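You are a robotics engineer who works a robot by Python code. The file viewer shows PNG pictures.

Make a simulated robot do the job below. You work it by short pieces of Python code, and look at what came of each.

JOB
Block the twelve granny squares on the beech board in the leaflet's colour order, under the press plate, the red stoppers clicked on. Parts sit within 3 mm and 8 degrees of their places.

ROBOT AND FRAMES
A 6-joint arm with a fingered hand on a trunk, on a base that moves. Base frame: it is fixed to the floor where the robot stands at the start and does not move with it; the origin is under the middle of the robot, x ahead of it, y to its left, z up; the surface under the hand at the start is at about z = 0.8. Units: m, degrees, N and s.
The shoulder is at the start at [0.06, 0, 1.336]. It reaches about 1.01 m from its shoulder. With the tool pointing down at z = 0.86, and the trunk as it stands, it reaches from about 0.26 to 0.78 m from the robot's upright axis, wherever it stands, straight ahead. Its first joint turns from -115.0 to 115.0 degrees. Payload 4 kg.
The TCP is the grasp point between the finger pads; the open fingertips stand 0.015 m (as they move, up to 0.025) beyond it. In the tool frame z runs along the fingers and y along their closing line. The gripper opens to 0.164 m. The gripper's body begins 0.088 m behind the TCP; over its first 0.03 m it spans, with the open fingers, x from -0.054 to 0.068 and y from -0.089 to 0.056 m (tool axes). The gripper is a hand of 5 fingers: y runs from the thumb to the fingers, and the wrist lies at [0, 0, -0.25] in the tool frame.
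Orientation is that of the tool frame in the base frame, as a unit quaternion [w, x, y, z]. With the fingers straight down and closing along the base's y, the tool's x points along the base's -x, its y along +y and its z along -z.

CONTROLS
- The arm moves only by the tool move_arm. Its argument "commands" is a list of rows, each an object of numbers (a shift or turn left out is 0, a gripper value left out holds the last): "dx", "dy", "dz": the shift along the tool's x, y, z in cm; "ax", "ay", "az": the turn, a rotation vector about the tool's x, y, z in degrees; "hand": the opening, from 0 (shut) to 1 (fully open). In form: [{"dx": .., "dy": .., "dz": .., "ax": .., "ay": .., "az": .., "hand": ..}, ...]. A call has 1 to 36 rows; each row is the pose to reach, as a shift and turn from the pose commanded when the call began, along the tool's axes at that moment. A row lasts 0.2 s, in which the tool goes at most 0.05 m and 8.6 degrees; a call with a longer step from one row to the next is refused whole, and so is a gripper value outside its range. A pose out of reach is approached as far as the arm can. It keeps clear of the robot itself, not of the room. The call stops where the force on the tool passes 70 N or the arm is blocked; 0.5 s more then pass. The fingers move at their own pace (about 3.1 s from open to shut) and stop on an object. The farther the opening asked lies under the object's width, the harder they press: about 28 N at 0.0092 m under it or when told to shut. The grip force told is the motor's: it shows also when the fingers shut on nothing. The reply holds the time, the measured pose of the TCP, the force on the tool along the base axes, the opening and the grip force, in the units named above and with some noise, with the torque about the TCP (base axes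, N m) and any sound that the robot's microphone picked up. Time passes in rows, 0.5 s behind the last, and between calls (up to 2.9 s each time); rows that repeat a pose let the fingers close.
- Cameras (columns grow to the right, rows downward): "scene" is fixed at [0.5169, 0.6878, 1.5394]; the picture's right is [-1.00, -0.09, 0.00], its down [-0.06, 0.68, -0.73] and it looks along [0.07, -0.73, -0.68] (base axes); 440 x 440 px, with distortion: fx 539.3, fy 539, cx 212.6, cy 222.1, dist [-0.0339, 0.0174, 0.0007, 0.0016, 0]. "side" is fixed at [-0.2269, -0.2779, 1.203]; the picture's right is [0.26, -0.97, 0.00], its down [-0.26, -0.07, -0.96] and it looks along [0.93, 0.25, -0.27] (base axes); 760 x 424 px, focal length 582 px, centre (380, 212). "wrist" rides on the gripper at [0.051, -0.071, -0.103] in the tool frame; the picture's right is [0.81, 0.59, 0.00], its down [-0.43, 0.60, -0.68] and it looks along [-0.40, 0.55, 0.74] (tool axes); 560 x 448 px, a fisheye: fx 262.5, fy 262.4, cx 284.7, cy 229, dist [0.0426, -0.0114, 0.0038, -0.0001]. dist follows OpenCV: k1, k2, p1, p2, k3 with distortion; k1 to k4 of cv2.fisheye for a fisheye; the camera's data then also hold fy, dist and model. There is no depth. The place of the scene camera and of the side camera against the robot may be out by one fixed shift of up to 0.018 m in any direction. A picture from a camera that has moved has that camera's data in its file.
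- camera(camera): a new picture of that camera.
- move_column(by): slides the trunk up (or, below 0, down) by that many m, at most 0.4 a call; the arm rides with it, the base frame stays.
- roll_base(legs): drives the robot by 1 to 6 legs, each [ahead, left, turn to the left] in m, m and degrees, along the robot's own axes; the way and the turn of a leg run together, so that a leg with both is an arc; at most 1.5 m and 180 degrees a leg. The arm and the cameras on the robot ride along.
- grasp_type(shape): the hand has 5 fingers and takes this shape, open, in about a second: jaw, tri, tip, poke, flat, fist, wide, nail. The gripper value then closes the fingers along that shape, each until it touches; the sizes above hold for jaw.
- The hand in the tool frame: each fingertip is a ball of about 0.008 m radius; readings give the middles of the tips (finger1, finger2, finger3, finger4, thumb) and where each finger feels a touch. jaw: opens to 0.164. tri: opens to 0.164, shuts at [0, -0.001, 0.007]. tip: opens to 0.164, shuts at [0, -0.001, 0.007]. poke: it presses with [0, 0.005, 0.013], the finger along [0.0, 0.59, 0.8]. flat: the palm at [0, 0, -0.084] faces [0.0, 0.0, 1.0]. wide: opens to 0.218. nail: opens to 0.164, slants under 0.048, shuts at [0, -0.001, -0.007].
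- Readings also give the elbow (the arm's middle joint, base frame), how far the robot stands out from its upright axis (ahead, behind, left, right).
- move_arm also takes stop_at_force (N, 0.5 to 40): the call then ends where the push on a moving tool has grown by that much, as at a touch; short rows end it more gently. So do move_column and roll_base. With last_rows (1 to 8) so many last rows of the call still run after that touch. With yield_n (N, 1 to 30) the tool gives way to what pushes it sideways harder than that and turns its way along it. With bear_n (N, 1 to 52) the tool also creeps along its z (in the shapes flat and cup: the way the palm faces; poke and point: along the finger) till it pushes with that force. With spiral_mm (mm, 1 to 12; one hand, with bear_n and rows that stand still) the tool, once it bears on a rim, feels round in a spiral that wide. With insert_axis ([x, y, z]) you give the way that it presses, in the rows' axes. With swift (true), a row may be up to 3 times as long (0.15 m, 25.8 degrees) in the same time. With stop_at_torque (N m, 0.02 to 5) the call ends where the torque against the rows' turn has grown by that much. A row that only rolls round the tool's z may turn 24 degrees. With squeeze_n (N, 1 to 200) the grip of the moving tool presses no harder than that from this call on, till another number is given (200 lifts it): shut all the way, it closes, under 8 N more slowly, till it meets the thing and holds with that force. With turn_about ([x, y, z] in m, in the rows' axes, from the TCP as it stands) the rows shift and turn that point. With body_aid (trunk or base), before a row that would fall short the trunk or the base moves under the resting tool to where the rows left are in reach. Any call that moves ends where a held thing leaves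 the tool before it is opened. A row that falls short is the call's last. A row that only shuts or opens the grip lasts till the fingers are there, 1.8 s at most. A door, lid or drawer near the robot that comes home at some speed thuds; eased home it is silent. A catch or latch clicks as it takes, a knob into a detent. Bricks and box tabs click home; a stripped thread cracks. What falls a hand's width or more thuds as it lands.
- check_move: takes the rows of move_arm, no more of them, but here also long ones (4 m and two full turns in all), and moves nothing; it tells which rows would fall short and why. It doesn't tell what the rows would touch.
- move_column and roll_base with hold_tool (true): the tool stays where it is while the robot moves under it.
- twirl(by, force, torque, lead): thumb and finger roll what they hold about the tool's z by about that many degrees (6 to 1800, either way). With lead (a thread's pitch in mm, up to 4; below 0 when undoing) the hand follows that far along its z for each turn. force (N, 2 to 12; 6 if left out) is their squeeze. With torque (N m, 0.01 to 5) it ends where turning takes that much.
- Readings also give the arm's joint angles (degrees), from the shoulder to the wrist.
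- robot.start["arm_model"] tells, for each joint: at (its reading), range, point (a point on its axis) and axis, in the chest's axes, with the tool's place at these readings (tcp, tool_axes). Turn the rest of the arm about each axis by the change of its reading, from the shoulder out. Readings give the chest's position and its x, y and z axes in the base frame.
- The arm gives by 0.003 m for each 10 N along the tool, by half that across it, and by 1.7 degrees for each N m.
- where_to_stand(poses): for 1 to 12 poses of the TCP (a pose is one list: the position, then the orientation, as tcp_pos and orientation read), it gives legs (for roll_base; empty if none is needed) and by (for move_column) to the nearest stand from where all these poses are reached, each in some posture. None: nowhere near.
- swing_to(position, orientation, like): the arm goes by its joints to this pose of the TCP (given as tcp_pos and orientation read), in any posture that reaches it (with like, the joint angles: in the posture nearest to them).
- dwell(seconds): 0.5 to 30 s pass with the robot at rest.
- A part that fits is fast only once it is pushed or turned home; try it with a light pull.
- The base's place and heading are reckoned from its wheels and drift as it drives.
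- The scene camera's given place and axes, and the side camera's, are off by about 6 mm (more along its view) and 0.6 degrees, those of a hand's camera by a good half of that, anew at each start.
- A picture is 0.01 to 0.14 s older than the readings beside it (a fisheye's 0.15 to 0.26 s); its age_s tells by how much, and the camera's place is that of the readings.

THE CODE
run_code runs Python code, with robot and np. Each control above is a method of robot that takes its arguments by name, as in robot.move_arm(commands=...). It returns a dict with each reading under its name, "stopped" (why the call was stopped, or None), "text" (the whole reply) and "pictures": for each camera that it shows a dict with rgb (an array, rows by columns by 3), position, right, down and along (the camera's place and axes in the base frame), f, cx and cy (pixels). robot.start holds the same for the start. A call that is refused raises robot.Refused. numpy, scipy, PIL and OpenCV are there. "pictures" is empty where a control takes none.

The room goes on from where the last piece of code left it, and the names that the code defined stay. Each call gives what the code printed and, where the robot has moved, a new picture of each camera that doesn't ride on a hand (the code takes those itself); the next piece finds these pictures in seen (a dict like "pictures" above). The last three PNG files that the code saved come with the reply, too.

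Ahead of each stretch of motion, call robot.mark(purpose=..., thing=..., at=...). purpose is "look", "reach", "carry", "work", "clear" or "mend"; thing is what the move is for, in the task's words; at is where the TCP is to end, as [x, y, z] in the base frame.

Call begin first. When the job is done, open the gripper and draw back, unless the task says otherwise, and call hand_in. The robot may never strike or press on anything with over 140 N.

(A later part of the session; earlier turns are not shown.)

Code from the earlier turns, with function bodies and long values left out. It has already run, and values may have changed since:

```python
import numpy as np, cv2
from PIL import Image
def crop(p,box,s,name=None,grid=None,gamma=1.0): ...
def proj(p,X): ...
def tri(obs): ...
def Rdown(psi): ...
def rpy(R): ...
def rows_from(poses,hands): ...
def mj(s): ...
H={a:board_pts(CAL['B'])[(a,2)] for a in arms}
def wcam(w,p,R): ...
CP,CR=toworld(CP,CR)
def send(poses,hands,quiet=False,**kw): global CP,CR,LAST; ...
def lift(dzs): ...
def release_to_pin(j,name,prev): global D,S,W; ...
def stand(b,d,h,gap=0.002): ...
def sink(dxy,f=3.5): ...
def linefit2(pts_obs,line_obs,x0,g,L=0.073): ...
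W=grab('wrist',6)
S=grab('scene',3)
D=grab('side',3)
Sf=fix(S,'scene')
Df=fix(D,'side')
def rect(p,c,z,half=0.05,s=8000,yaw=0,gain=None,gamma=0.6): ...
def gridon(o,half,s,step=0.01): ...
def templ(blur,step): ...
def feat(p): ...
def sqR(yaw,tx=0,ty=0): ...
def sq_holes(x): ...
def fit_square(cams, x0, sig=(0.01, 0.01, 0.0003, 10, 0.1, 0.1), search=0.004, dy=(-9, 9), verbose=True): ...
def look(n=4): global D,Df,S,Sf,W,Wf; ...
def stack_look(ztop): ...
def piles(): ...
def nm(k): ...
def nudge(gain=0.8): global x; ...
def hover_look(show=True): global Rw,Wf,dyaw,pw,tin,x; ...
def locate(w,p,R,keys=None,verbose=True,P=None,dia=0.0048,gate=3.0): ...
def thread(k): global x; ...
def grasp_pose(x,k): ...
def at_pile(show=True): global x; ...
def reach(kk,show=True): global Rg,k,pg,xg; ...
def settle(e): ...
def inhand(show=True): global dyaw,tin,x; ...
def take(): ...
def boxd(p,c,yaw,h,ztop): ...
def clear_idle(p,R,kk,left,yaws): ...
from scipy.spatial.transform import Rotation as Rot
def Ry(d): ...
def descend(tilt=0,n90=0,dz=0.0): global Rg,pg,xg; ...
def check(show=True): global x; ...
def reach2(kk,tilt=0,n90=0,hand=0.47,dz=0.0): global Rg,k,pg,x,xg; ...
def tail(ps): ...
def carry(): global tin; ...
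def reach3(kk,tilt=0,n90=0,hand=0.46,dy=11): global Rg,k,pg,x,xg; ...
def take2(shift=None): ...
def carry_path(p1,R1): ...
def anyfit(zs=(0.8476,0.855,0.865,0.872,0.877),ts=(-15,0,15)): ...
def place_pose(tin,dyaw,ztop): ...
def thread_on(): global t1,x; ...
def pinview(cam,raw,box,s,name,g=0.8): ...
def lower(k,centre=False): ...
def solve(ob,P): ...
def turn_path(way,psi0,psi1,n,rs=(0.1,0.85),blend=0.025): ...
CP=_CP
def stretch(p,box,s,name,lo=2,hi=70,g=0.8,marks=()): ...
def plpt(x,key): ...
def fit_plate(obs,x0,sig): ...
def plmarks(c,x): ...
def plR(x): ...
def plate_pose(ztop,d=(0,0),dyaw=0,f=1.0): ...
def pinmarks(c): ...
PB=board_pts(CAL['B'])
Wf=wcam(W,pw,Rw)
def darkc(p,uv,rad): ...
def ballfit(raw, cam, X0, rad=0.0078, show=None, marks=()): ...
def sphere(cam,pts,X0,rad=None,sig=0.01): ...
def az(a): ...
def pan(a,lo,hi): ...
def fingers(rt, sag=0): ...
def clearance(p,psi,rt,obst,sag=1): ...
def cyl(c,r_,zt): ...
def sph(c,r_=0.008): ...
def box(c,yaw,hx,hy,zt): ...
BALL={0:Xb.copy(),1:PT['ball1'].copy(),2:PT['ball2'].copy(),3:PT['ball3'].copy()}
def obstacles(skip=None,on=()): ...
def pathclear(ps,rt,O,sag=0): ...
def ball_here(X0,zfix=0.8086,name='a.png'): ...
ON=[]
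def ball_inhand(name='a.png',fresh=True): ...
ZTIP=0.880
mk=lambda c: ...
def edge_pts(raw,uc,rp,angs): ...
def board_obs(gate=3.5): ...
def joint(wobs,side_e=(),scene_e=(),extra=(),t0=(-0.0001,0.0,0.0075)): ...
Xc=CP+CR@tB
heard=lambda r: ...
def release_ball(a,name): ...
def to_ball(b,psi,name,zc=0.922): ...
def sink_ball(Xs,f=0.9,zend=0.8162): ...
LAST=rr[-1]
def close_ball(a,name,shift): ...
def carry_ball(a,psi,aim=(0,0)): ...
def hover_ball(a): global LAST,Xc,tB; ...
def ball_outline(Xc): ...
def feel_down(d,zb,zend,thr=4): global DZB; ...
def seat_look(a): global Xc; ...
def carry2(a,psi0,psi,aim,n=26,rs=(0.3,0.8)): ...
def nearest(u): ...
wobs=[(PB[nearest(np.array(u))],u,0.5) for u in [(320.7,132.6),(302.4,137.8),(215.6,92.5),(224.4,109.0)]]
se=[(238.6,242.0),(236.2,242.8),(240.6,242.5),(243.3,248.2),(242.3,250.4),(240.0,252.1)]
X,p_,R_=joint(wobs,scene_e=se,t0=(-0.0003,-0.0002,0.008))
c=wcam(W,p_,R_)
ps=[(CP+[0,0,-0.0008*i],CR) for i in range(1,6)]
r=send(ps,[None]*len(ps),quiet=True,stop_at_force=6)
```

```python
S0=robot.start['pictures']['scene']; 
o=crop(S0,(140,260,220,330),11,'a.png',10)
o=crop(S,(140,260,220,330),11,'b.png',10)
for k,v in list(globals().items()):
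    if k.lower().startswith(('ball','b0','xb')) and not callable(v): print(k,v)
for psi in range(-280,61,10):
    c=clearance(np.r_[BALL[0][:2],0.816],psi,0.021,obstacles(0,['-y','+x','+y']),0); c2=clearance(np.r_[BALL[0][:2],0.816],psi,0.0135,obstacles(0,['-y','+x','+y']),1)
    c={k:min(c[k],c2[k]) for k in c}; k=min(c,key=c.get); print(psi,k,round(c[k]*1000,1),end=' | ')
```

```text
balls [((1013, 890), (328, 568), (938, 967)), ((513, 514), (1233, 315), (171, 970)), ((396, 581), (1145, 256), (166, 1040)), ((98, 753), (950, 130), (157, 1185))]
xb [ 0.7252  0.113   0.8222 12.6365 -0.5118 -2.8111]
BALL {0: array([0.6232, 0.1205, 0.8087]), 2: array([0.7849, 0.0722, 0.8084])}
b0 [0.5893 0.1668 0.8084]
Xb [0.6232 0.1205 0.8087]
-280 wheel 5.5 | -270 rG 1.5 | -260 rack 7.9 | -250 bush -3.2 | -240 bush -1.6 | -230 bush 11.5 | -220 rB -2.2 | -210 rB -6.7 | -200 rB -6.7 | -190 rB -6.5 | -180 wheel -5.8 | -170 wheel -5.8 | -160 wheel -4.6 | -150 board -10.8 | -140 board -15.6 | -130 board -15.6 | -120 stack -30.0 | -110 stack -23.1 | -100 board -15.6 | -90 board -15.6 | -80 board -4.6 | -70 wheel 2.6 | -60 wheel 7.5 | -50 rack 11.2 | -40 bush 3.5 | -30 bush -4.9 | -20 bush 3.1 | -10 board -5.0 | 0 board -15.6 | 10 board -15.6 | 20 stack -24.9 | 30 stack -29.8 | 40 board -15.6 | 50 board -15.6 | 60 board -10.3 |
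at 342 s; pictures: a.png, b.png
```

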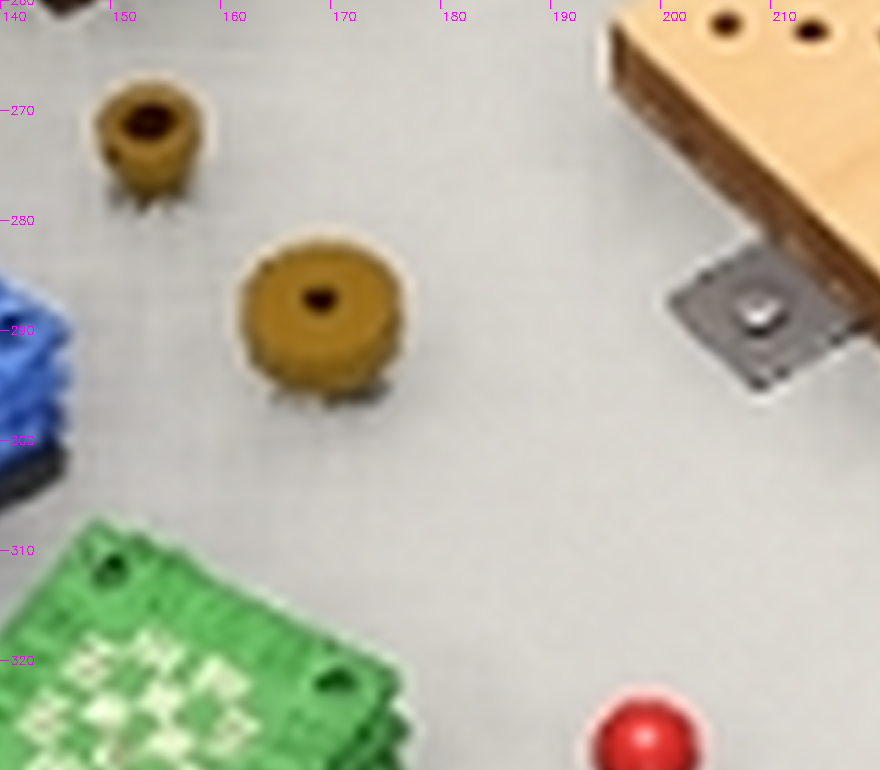

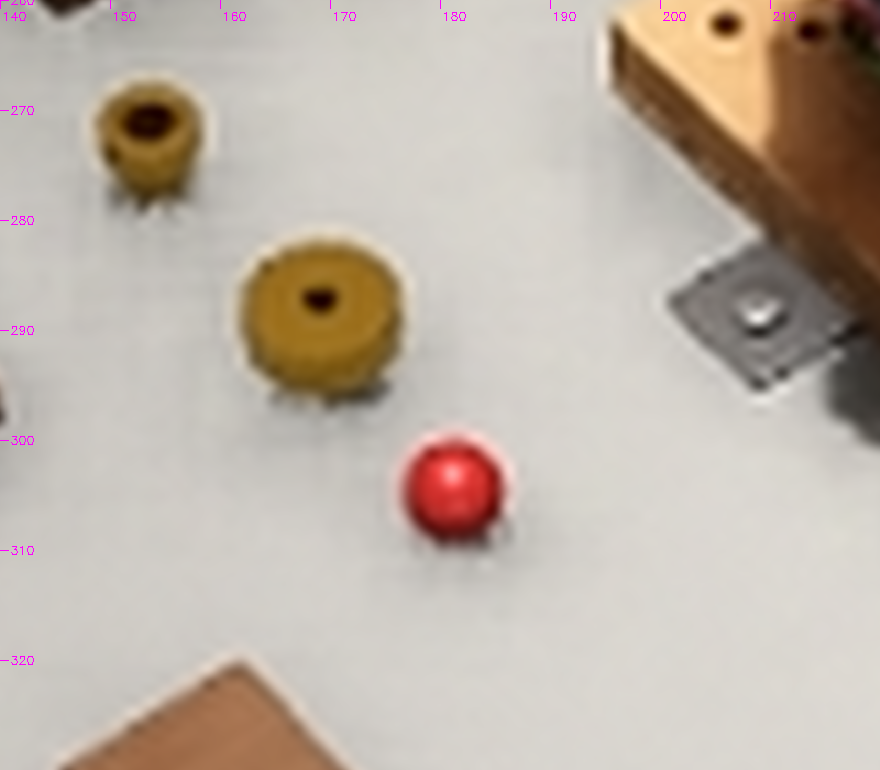

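```python
ON2=['-y','+x','+y']; O=obstacles(0,ON2); O.pop('ball2',None)
for psi in range(-268,-251,2):
    c=clearance(np.r_[BALL[0][:2],0.816],psi,0.021,O,0); c2=clearance(np.r_[BALL[0][:2],0.816],psi,0.0135,O,1)
    c={k:min(c[k],c2[k]) for k in c}; print(psi,{k:round(v*1000,1) for k,v in c.items() if v<0.02})
def plan0(psi,n=30,rs=(0.06,0.80)):
    global CP
    X=BALL[0]; ph=np.r_[X[:2],0.841]; p0=CP.copy(); d=ph[:2]-p0[:2]
    first=[(p0+[0,0,z],CR) for z in (0.004,0.012)]
    CP=p0+[0,0,0.012]
    ps=first+tail(turn_path([[*p0[:2],0.928],[*(p0[:2]+0.95*d),0.925],[*ph[:2],0.885],ph],-77,psi,n,rs=rs,blend=0.02))
    CP=p0
    print(len(ps),pathclear(ps[3:],0.022,O),'max turn',max(np.degrees(np.linalg.norm(Rot.from_matrix(b[1]@a_[1].T).as_rotvec())) for a_,b in zip(ps,ps[1:])))
    return ps
ps=plan0(-260,32,(0.0,0.85))
print([ (np.round(p,3).tolist(),round(rpy(R)[2])) for p,R in ps])
print(robot.check_move(commands=rows_from(ps,[0.2]*len(ps)))['text'])
```

```text
-268 {'rack': np.float64(12.6), 'wheel': np.float64(11.2), 'rG': np.float64(2.2)}
-266 {'rack': np.float64(11.2), 'wheel': np.float64(12.1), 'bush': np.float64(17.3), 'rG': np.float64(3.6)}
-264 {'rack': np.float64(10.0), 'wheel': np.float64(12.9), 'bush': np.float64(14.5), 'rG': np.float64(5.7)}
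-262 {'rack': np.float64(8.9), 'wheel': np.float64(13.6), 'bush': np.float64(11.9), 'rG': np.float64(8.2)}
-260 {'rack': np.float64(7.9), 'wheel': np.float64(14.3), 'bush': np.float64(9.1), 'rG': np.float64(10.9)}
-258 {'rack': np.float64(7.1), 'wheel': np.float64(15.1), 'bush': np.float64(6.2), 'rG': np.float64(13.6)}
-256 {'rack': np.float64(6.4), 'wheel': np.float64(15.7), 'bush': np.float64(3.5), 'rG': np.float64(16.2)}
-254 {'rack': np.float64(5.8), 'wheel': np.float64(16.3), 'bush': np.float64(1.0), 'rG': np.float64(18.3)}
-252 {'rack': np.float64(5.4), 'wheel': np.float64(16.9), 'bush': np.float64(-1.3)}
36 {'stack': 13.4, 'knob': 11.3, 'on+x': 10.2, 'on+y': 9.1} max turn 8.40992647058828
[([0.533, 0.061, 0.889], -77), ([0.533, 0.061, 0.897], -77), ([0.533, 0.061, 0.898], -78), ([0.533, 0.061, 0.9], -80), ([0.533, 0.061, 0.902], -84), ([0.533, 0.061, 0.906], -89), ([0.533, 0.061, 0.911], -96), ([0.534, 0.062, 0.916], -105), ([0.536, 0.063, 0.921], -113), ([0.54, 0.066, 0.926], -121), ([0.546, 0.07, 0.927], -130), ([0.553, 0.075, 0.927], -138), ([0.56, 0.079, 0.927], -147), ([0.568, 0.084, 0.927], -155), ([0.575, 0.089, 0.927], -163), ([0.583, 0.094, 0.926], -172), ([0.591, 0.099, 0.926], 180), ([0.599, 0.105, 0.926], 171), ([0.607, 0.11, 0.925], 163), ([0.614, 0.114, 0.921], 154), ([0.619, 0.118, 0.914], 146), ([0.621, 0.119, 0.905], 138), ([0.622, 0.12, 0.897], 129), ([0.622, 0.12, 0.888], 121), ([0.623, 0.12, 0.88], 114), ([0.623, 0.12, 0.873], 108), ([0.623, 0.12, 0.866], 104), ([0.623, 0.12, 0.86], 101), ([0.623, 0.12, 0.854], 100), ([0.623, 0.12, 0.85], 100), ([0.623, 0.12, 0.846], 100), ([0.623, 0.12, 0.843], 100), ([0.623, 0.12, 0.842], 100), ([0.623, 0.12, 0.841], 100), ([0.623, 0.12, 0.841], 100), ([0.623, 0.12, 0.841], 100)]
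would fall short: row 28, 29, 30, 31, 32, 33, 34, 35, 36 (row 28: joint 6 at its end (1 is at the shoulder); short by 0.002 m and 21.0 degrees; another posture of the arm reaches the last pose; with body_aid the robot looks for a place from which the rows are in reach)
fingertips at the last pose, as now bent (base frame): [[0.667, 0.038, 0.836], [0.615, 0.112, 0.836], [0.612, 0.127, 0.836], [0.636, 0.214, 0.836], [0.635, 0.123, 0.835]]
at 342 s; pictures: scene, side
```

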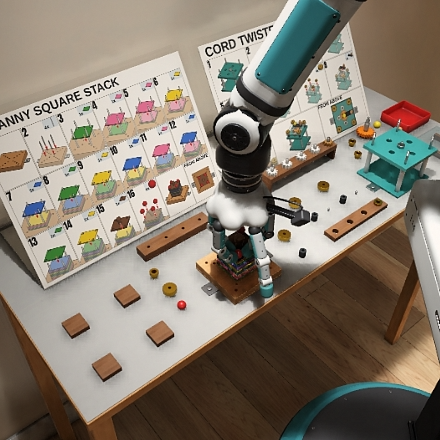

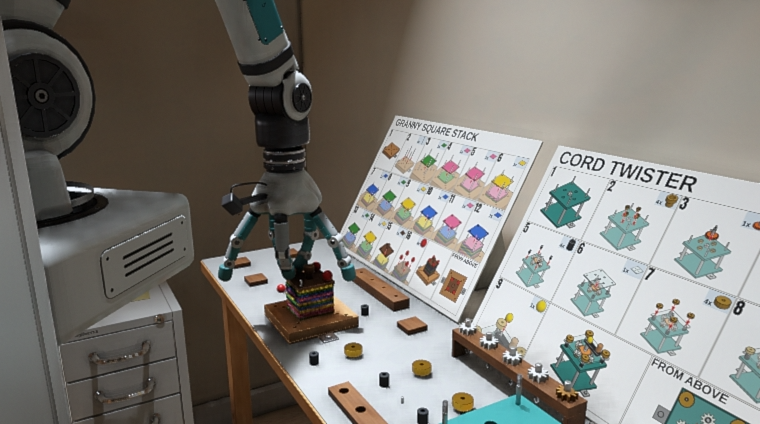

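```python
_rows_from=rows_from
def rows_from(poses,hands):
    rows=_rows_from(poses,hands); prev=np.zeros(3)
    for r_ in rows:
        v=np.array([r_['ax'],r_['ay'],r_['az']]); n=np.linalg.norm(v)
        if n>90:
            alt=v*(1-360/n)
            if np.linalg.norm(alt-prev)<np.linalg.norm(v-prev): v=alt
        r_['ax'],r_['ay'],r_['az']=map(float,v); prev=v
    return rows
rw=rows_from(ps,[0.2]*len(ps)); print([round(r_['az']) for r_ in rw])
print(robot.check_move(commands=rw)['text'])
```

```text
[0, 0, 1, 3, 7, 12, 19, 28, 36, 44, 53, 61, 70, 78, 86, 95, 103, 112, 120, 129, 137, 145, 154, 162, 169, 175, 179, 182, 183, 183, 183, 183, 183, 183, 183, 183]
every row is in reach
fingertips at the last pose, as now bent (base frame): [[0.667, 0.038, 0.836], [0.615, 0.112, 0.836], [0.612, 0.127, 0.836], [0.636, 0.214, 0.836], [0.635, 0.123, 0.835]]
at 342 s; pictures: scene, side
```

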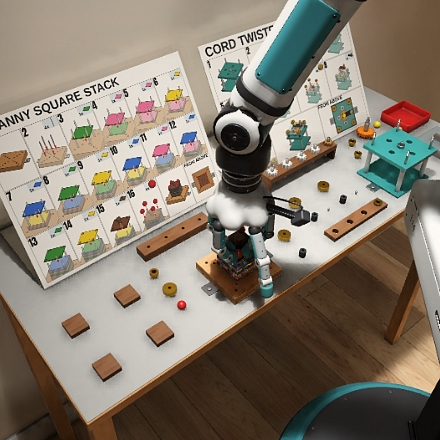

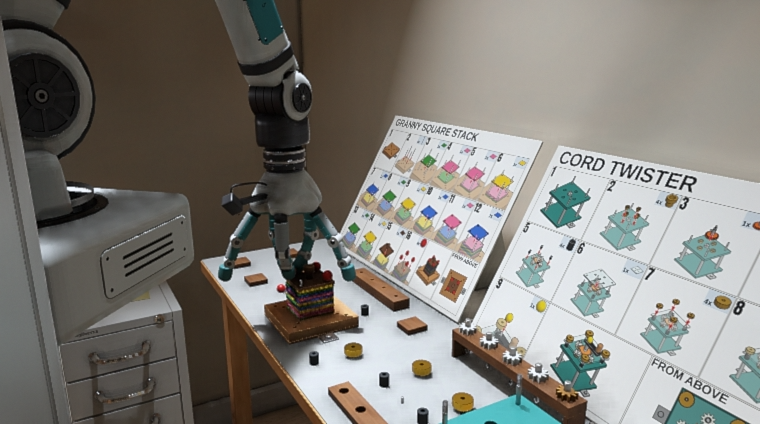

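```python
release_ball('+y','third red stopper'); CUR=0
ps=plan0(-260,32,(0.0,0.85))
robot.mark(purpose='reach',thing='last red stopper',at=[float(BALL[0][0]),float(BALL[0][1]),0.816])
r=send(ps,[0.128]*8+[0.2]*(len(ps)-8),quiet=True); print(r['stopped'],r['force'],heard(r),r['tcp_pos'],r['joint angles'])
Xs=ball_here(BALL[0])
look(48); u=proj(Wf,Xs)[0].astype(int); crop(W,(u[0]-20,u[1]-20,u[0]+20,u[1]+20),22,'b.png')
Image.fromarray(np.clip(W['rgb'],0,255).astype(np.uint8)).resize((1120,896),Image.LANCZOS).save('c.png')
```

```text
open [0.4, -0.1, 0.3] 0.1 []
36 {'stack': 13.8, 'knob': 11.4, 'on+x': 10.5, 'on+y': 9.3} max turn 8.40992647058828
None [0.1, 0.3, 0.0] [] [0.623, 0.122, 0.8412] [5.8, 33.8, 0.0, 120.0, 0.2, 26.3, 163.9]
ball [0.6237 0.1212 0.8086 0.0077] 59 rms mm 129.10 in tool mm [-0.6 -0.6 32.4] reading-cmd [-0.2  1.5  0.2]
at 351 s; pictures: scene, side, a.png, b.png, c.png
```

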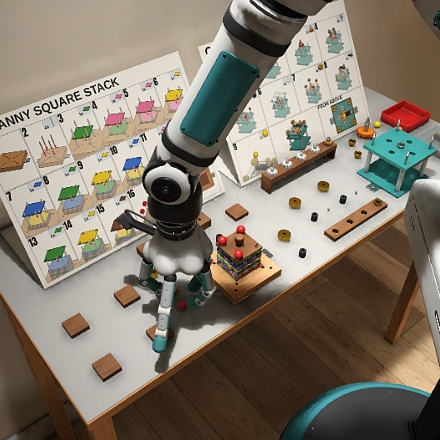

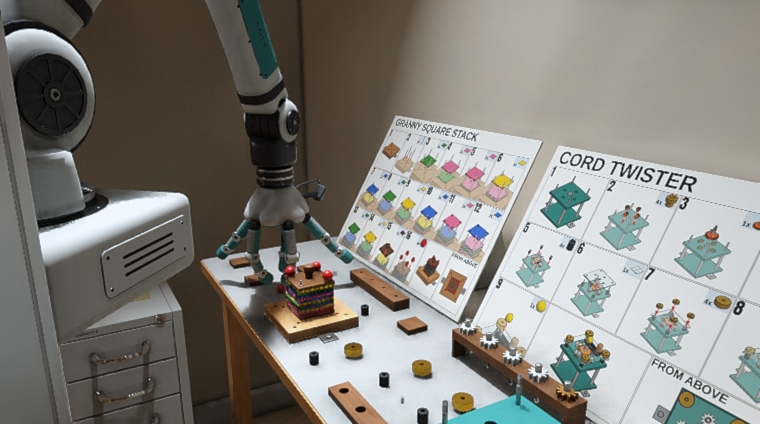

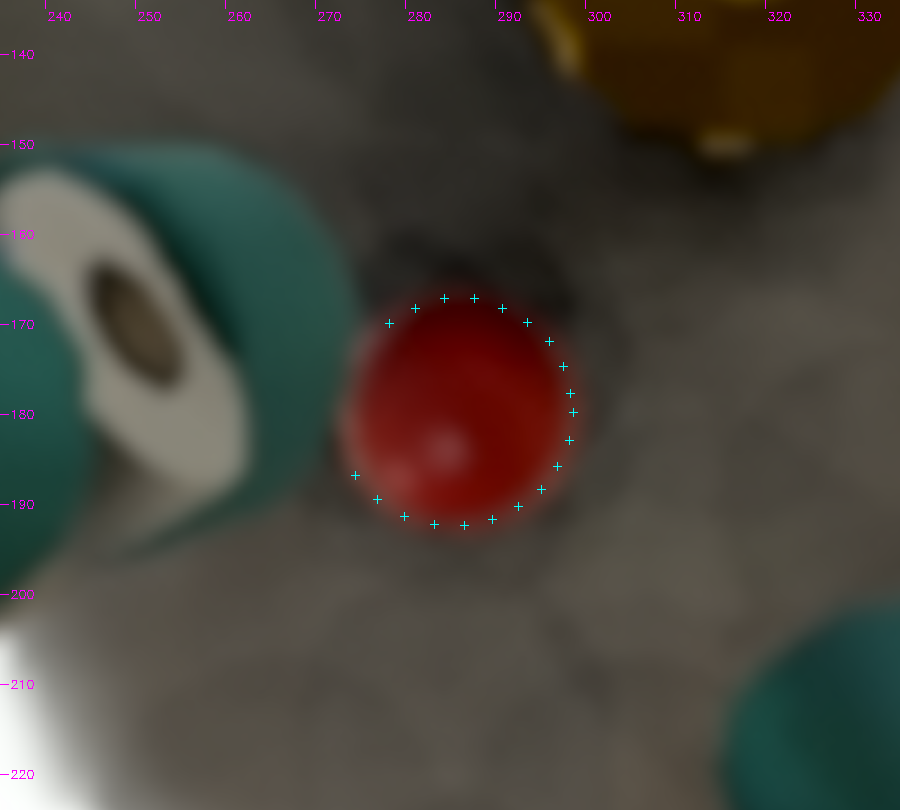

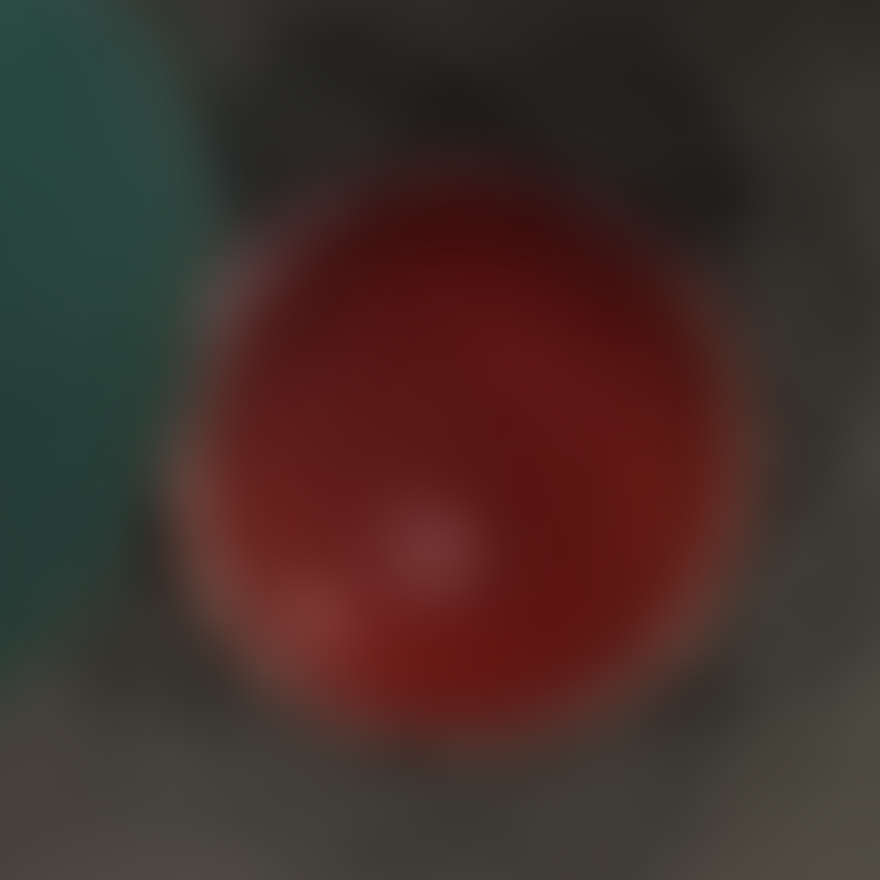

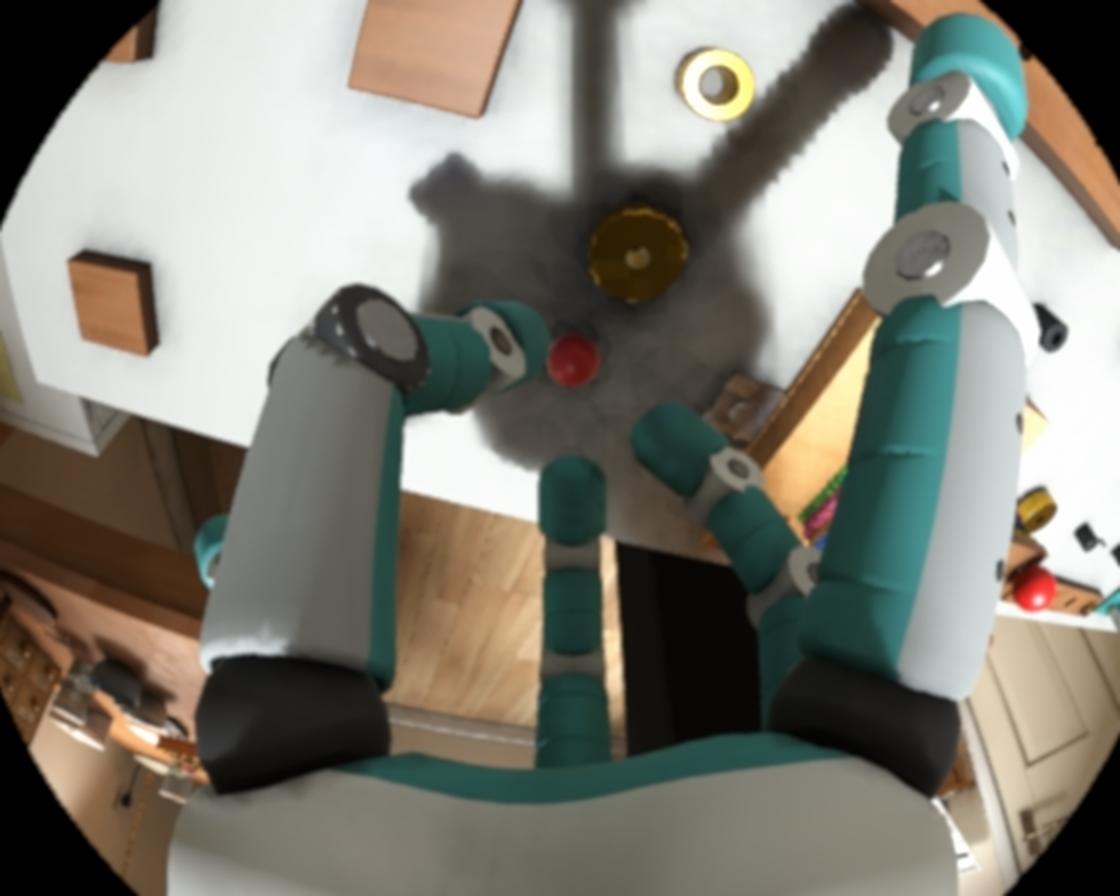

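```python
Xs=sink_ball(Xs); print(proj(Wf,Xs)[0],CP)
look(48); u=proj(Wf,Xs)[0].astype(int); crop(W,(u[0]-20,u[1]-20,u[0]+20,u[1]+20),22,'b.png',gamma=0.7)
```

```text
[-0.6, 0.3, 0.2] None None
ball [0.6264 0.1199 0.8086 0.0077] 72 rms mm 213.27 in tool mm [ 1.6 -2.5  7.6] reading-cmd [0.4 1.2 0.6]
[286.9803 200.2994] [0.6237 0.121  0.8162]
at 352 s; pictures: scene, side, a.png, b.png
```

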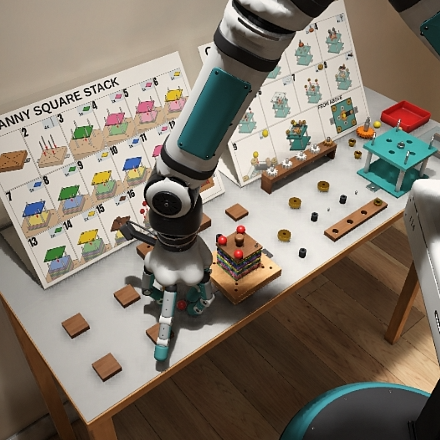

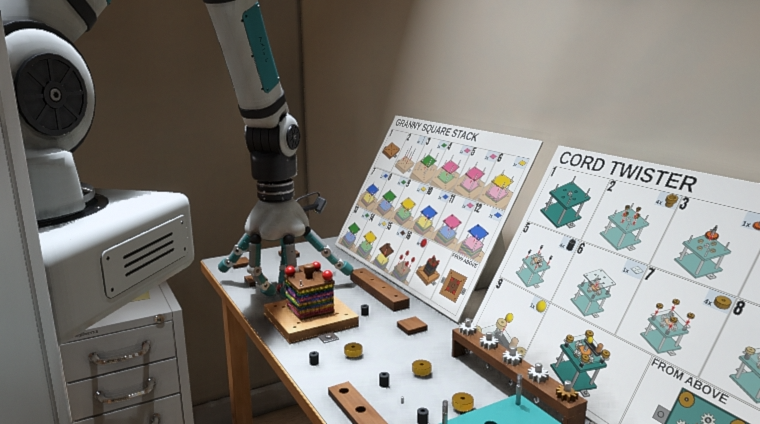

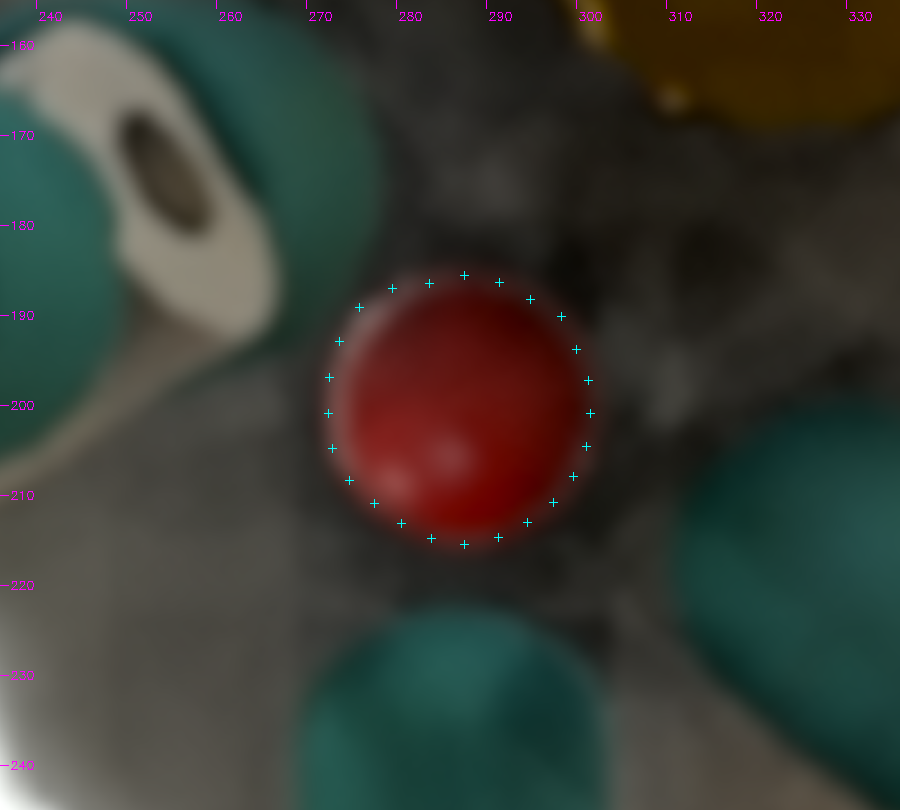

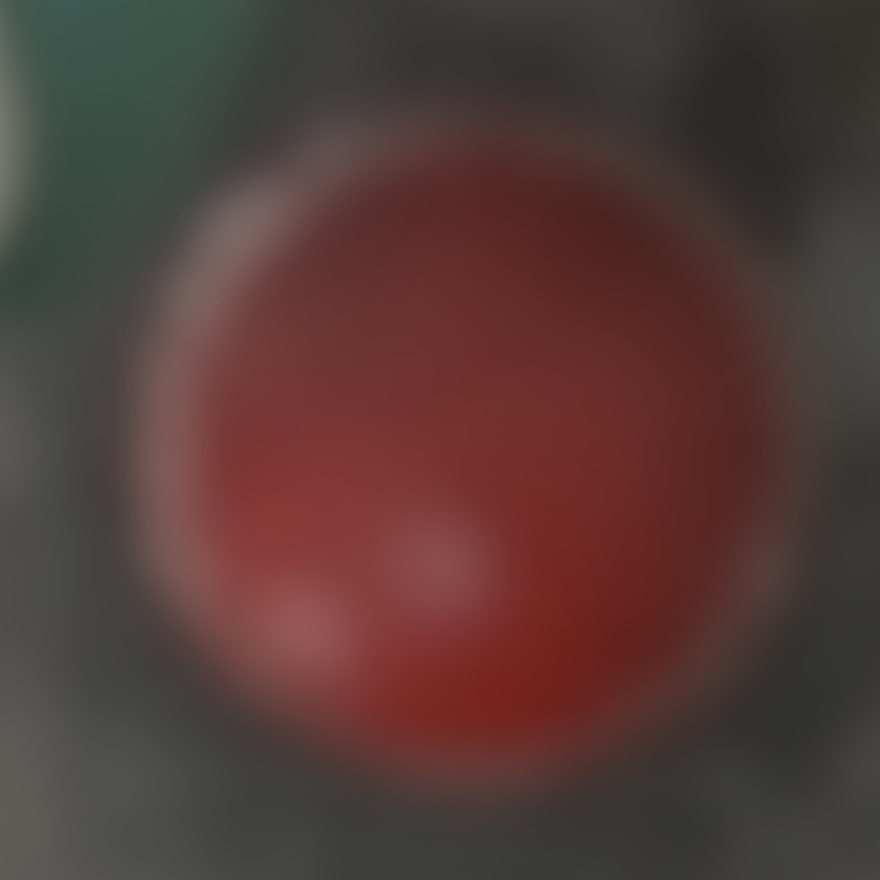

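```python
Xs=ball_here(np.r_[CP[:2],0.8086]); print(proj(Wf,Xs)[0],LAST['tcp_pos'],LAST['orientation'],LAST['fingertips'])
crop(W,(250,10,420,230),4.5,'b.png',10,gamma=0.6)
print('wheel pred',proj(Wf,np.array([0.649,0.0895,0.811]))[0],'bush',proj(Wf,np.array([0.682,0.055,0.816]))[0])
pinview(Sf,S,(160,280,205,325),20,'c.png')
```

```text
ball [0.6264 0.1199 0.8086 0.0077] 72 rms mm 212.29 in tool mm [ 1.6 -2.5  7.6] reading-cmd [0.4 1.2 0.6]
[286.9749 200.2933] [0.6241, 0.1222, 0.8168] [0.0, 0.767, -0.642, -0.001] [[0.1109, -0.0359, -0.009], [0.0133, 0.0176, 0.0056], [-0.0123, 0.0165, 0.0057], [-0.1108, -0.0362, -0.0095], [-0.0006, -0.0218, 0.0069]]
wheel pred [326.4457 143.1823] bush [380.0731  44.5739]
at 352 s; pictures: a.png, b.png, c.png
```

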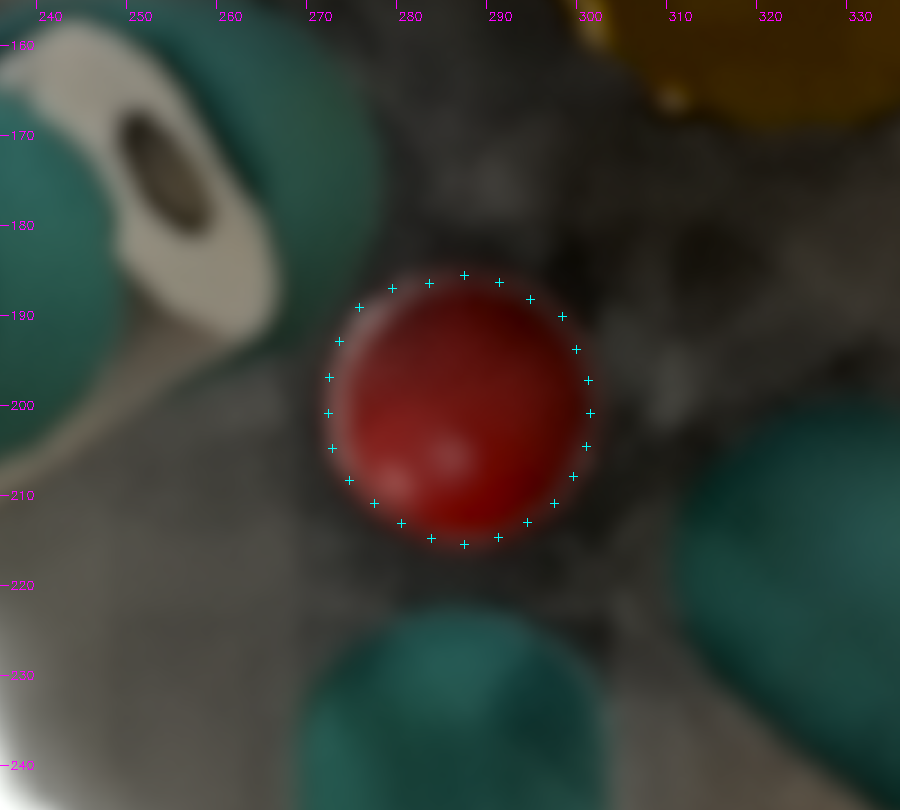

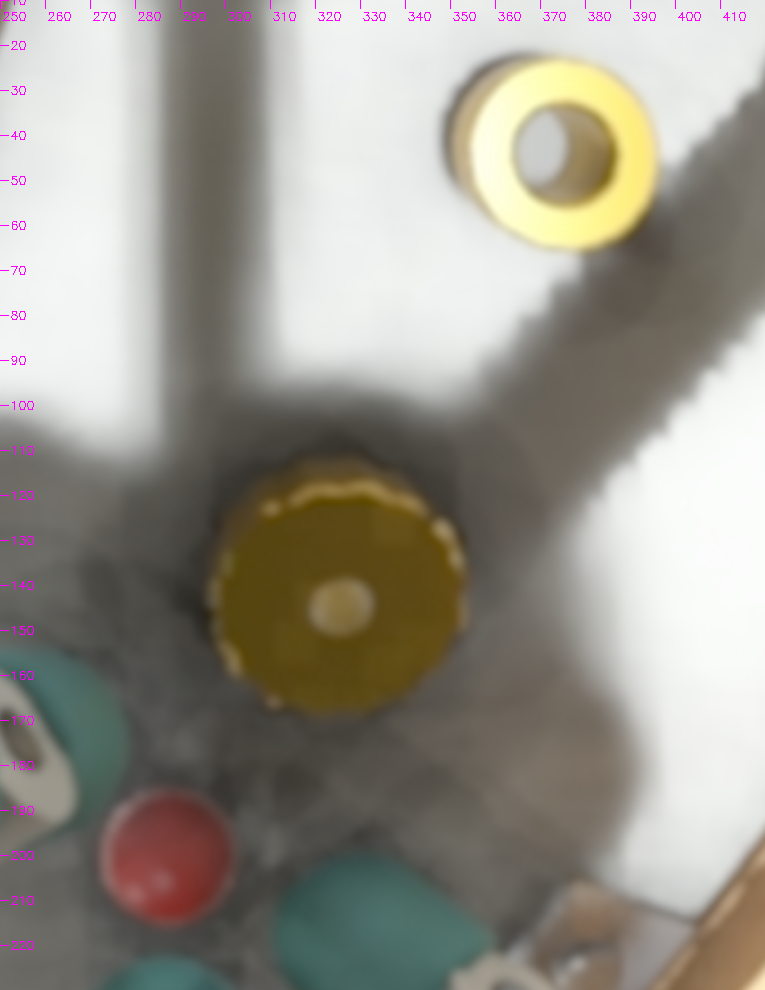

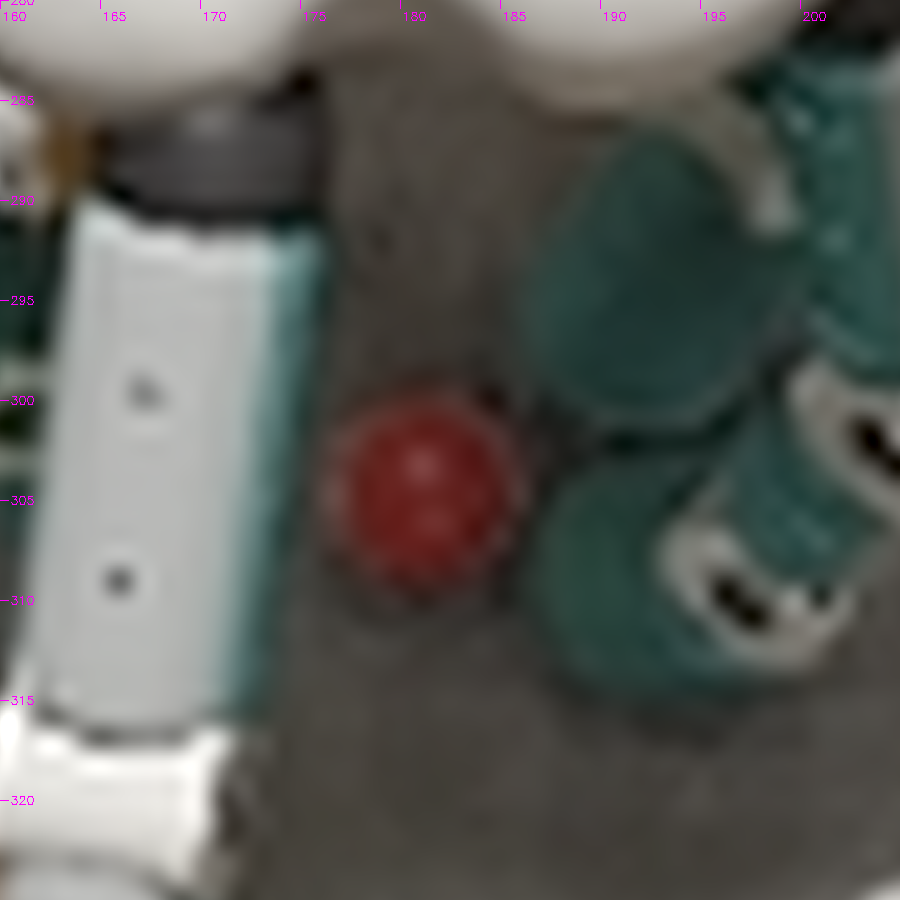

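```python
LAST=robot.dwell(seconds=0.5)
Xs=ball_here(np.r_[CP[:2],0.8086]); print(proj(Wf,Xs)[0],LAST['tcp_pos'],LAST['force'],LAST['fingertips'])
pinview(Df,D,(240,265,300,305),16,'b.png')
```

```text
ball [0.6255 0.1208 0.8086 0.0079] 68 rms mm 236.00 in tool mm [ 0.6 -1.8  7.6] reading-cmd [0.2 1.2 0.8]
[286.2315 202.1816] [0.6239, 0.1222, 0.817] [-0.1, -0.5, -0.2] [[0.1109, -0.0359, -0.009], [0.0133, 0.0176, 0.0056], [-0.0123, 0.0165, 0.0057], [-0.1115, -0.0358, -0.0091], [-0.0006, -0.0218, 0.0069]]
at 353 s; pictures: scene, side, a.png, b.png
```

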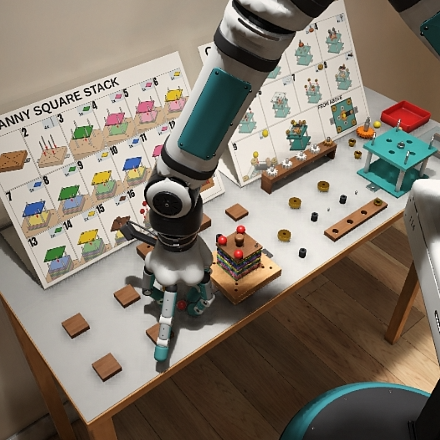

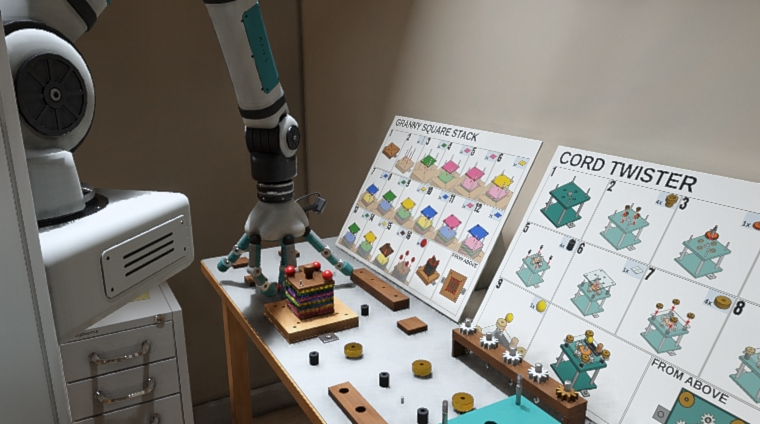

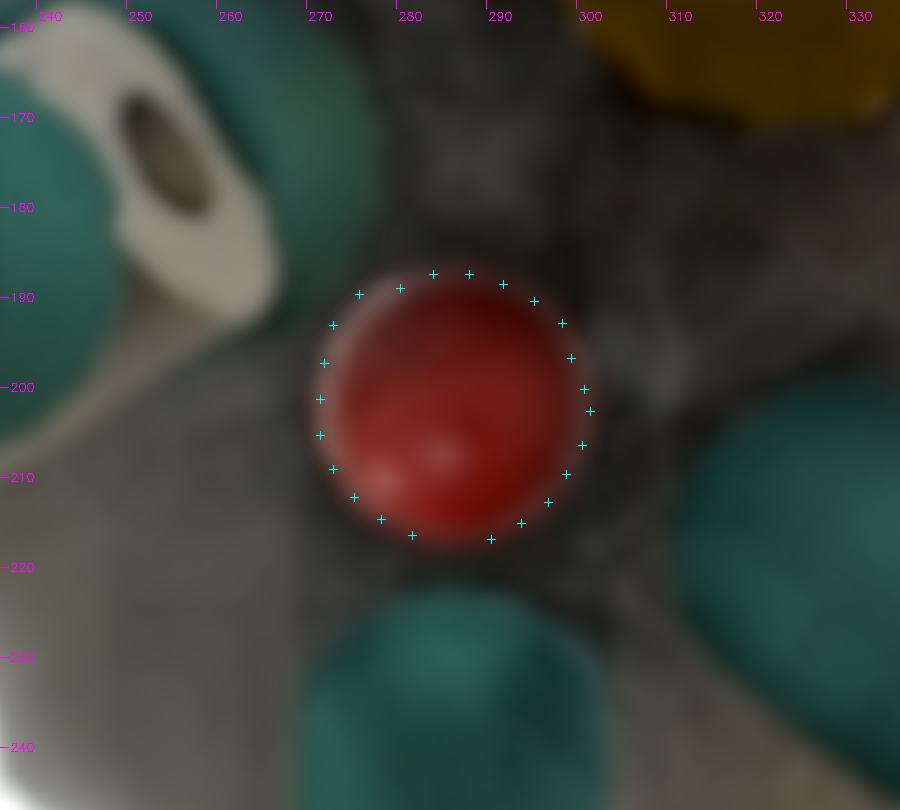

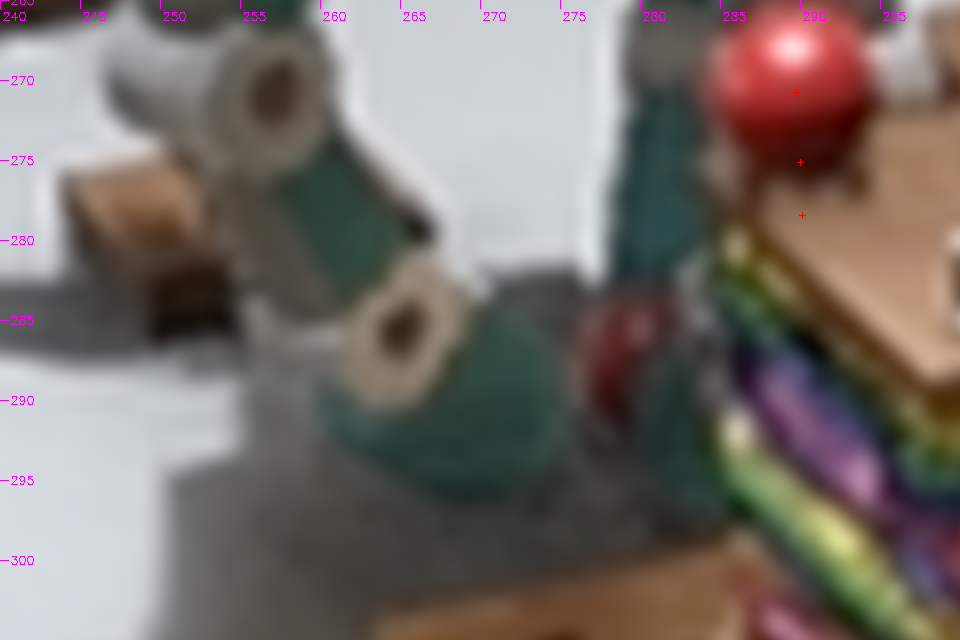

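```python
r=close_ball('-x','last red stopper',[0.0006,-0.0007,0.0006]); print(r['fingertips'],CP)
tB=ball_inhand()
```

```text
[0.0, -0.7, 0.7] 7.2 0.0118 [None, [0.0045, 0.0061, 0.0078], [-0.0044, 0.0057, 0.0074], None, [0.0005, -0.0084, 0.0076]] [-0.7 -0.4 -0.6]
[[0.1008, -0.0337, -0.0014], [0.0074, 0.0106, 0.0057], [-0.0077, 0.0113, 0.0053], [-0.1002, -0.0318, 0.0007], [-0.0001, -0.013, 0.0061]] [0.6245 0.1206 0.8156]
in tool mm [-0.75 -0.55  8.45] r 8.0 rms 49.74 px [285.5354 203.85  ]
at 355 s; pictures: scene, side, a.png
```

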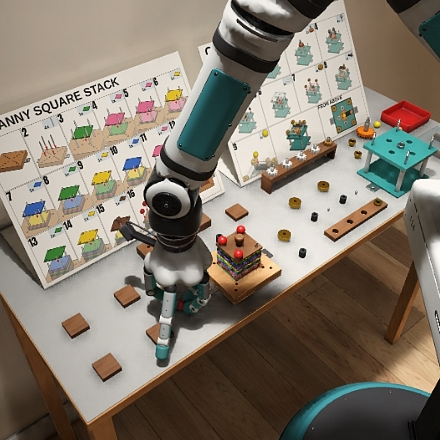

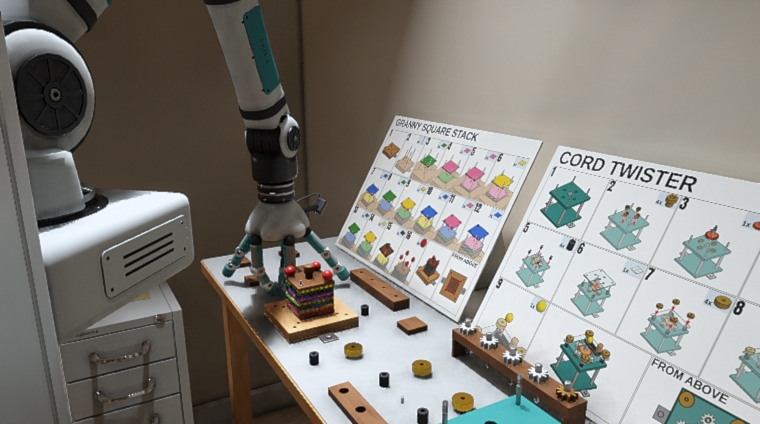

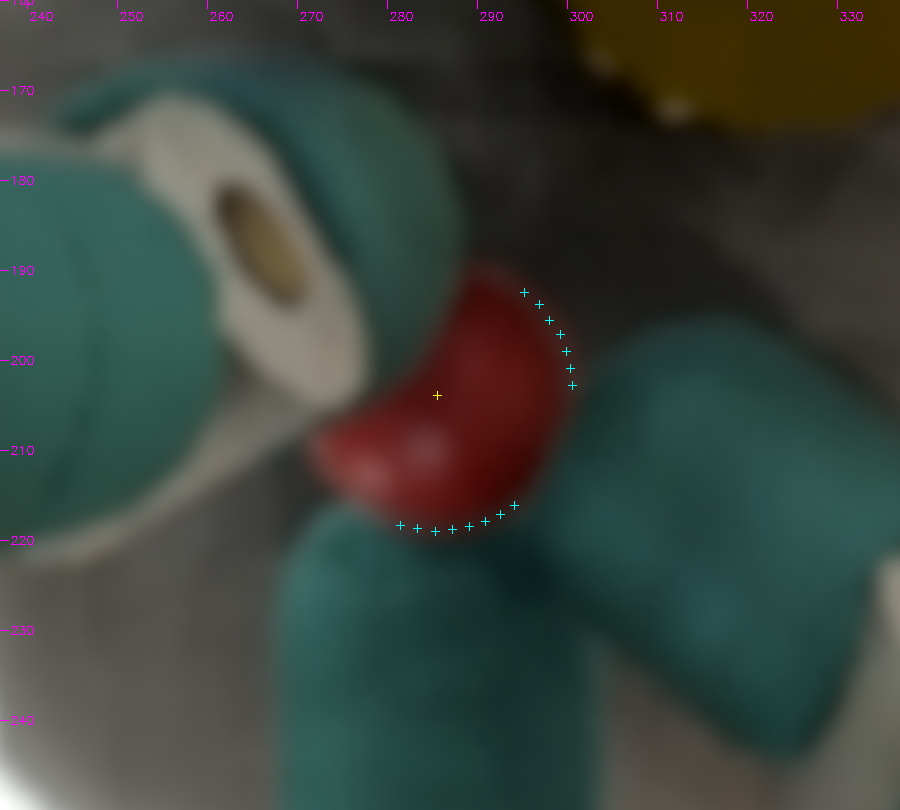

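```python
def carry3(a,psi0,psi,aim,n=22,rs=(0.25,0.8)):
    R=Rdown(psi); ph=np.r_[H[a][:2]+aim,ZTIP+0.008+0.008]-R@tB
    p0=CP.copy(); d=ph[:2]-p0[:2]
    ps=[(p0+[0,0,0.001],CR)]+tail(turn_path([[*p0[:2],0.89],[*(p0[:2]+0.25*d),0.929],[*ph[:2],0.931],ph],psi0,psi,n,rs=rs,blend=0.02))
    O=obstacles(CUR,ON); print(len(ps),pathclear(ps[1:],0.0145,O,1), 'max turn',max(np.degrees(np.linalg.norm(Rot.from_matrix(b[1]@a_[1].T).as_rotvec())) for a_,b in zip(ps,ps[1:])))
    return ps
tB=np.array([-0.0007,-0.0005,0.008])
for psi in range(-206,-190,2):
    c=clearance(np.r_[H['-x'][:2],0.888],psi,0.0135,obstacles(CUR,ON)); c2=clearance(np.r_[H['-x'][:2],0.888],psi,0.018,obstacles(CUR,ON)); print(psi,{k:(round(v*1000,1),round(c2[k]*1000,1)) for k,v in c.items() if v<0.02})
ps=carry3('-x',-260,-199,np.array([-0.0004,-0.0005]))
print([ (np.round(p,3).tolist(),round(rpy(R)[2])) for p,R in ps])
print(robot.check_move(commands=rows_from(ps,[0.02]*len(ps)))['text'])
```

```text
-206 {'stack': (np.float64(1.8), np.float64(1.8)), 'knob': (np.float64(11.5), np.float64(12.0)), 'on-y': (np.float64(12.2), np.float64(10.5)), 'on+y': (np.float64(7.9), np.float64(5.5))}
-204 {'stack': (np.float64(1.8), np.float64(1.8)), 'knob': (np.float64(11.9), np.float64(12.6)), 'on-y': (np.float64(11.5), np.float64(9.8)), 'on+y': (np.float64(8.5), np.float64(6.2))}
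-202 {'stack': (np.float64(1.8), np.float64(1.8)), 'knob': (np.float64(12.4), np.float64(13.2)), 'on-y': (np.float64(10.9), np.float64(9.0)), 'on+y': (np.float64(9.0), np.float64(7.0))}
-200 {'stack': (np.float64(1.8), np.float64(1.8)), 'knob': (np.float64(12.9), np.float64(13.8)), 'on-y': (np.float64(10.2), np.float64(8.3)), 'on+y': (np.float64(9.6), np.float64(7.7))}
-198 {'stack': (np.float64(1.8), np.float64(1.8)), 'knob': (np.float64(12.8), np.float64(13.8)), 'on-y': (np.float64(9.6), np.float64(7.6)), 'on+y': (np.float64(10.3), np.float64(8.4))}
-196 {'stack': (np.float64(1.8), np.float64(1.8)), 'knob': (np.float64(12.4), np.float64(13.2)), 'on-y': (np.float64(9.0), np.float64(6.9)), 'on+y': (np.float64(10.9), np.float64(9.1))}
-194 {'stack': (np.float64(1.8), np.float64(1.8)), 'knob': (np.float64(11.9), np.float64(12.6)), 'on-y': (np.float64(8.4), np.float64(6.2)), 'on+y': (np.float64(11.6), np.float64(9.8))}
-192 {'stack': (np.float64(1.8), np.float64(1.8)), 'knob': (np.float64(11.4), np.float64(11.9)), 'on-y': (np.float64(7.9), np.float64(5.5)), 'on+y': (np.float64(12.3), np.float64(10.6))}
25 {'rack': 7.9, 'wheel': 14.2, 'bush': 8.5, 'stack': 17.8, 'knob': 13.3, 'rG': 10.2, 'on-y': 17.7, 'on+y': 18.6} max turn 6.301652892562021
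[([0.624, 0.121, 0.817], 100), ([0.624, 0.121, 0.817], 100), ([0.624, 0.121, 0.822], 100), ([0.624, 0.121, 0.829], 100), ([0.624, 0.121, 0.838], 100), ([0.624, 0.121, 0.849], 100), ([0.624, 0.121, 0.863], 100), ([0.624, 0.12, 0.877], 103), ([0.62, 0.117, 0.892], 108), ([0.612, 0.112, 0.906], 114), ([0.603, 0.104, 0.918], 121), ([0.591, 0.095, 0.927], 127), ([0.577, 0.085, 0.929], 133), ([0.563, 0.075, 0.93], 140), ([0.549, 0.065, 0.93], 146), ([0.537, 0.056, 0.93], 152), ([0.525, 0.047, 0.931], 158), ([0.514, 0.039, 0.93], 161), ([0.506, 0.033, 0.925], 161), ([0.503, 0.031, 0.917], 161), ([0.503, 0.03, 0.91], 161), ([0.503, 0.03, 0.906], 161), ([0.503, 0.03, 0.904], 161), ([0.503, 0.03, 0.904], 161), ([0.503, 0.03, 0.904], 161)]
every row is in reach
fingertips at the last pose, as now bent (base frame): [[0.609, 0.029, 0.905], [0.507, 0.018, 0.898], [0.492, 0.023, 0.898], [0.419, 0.093, 0.904], [0.507, 0.043, 0.898]]
at 355 s; pictures: scene, side
```

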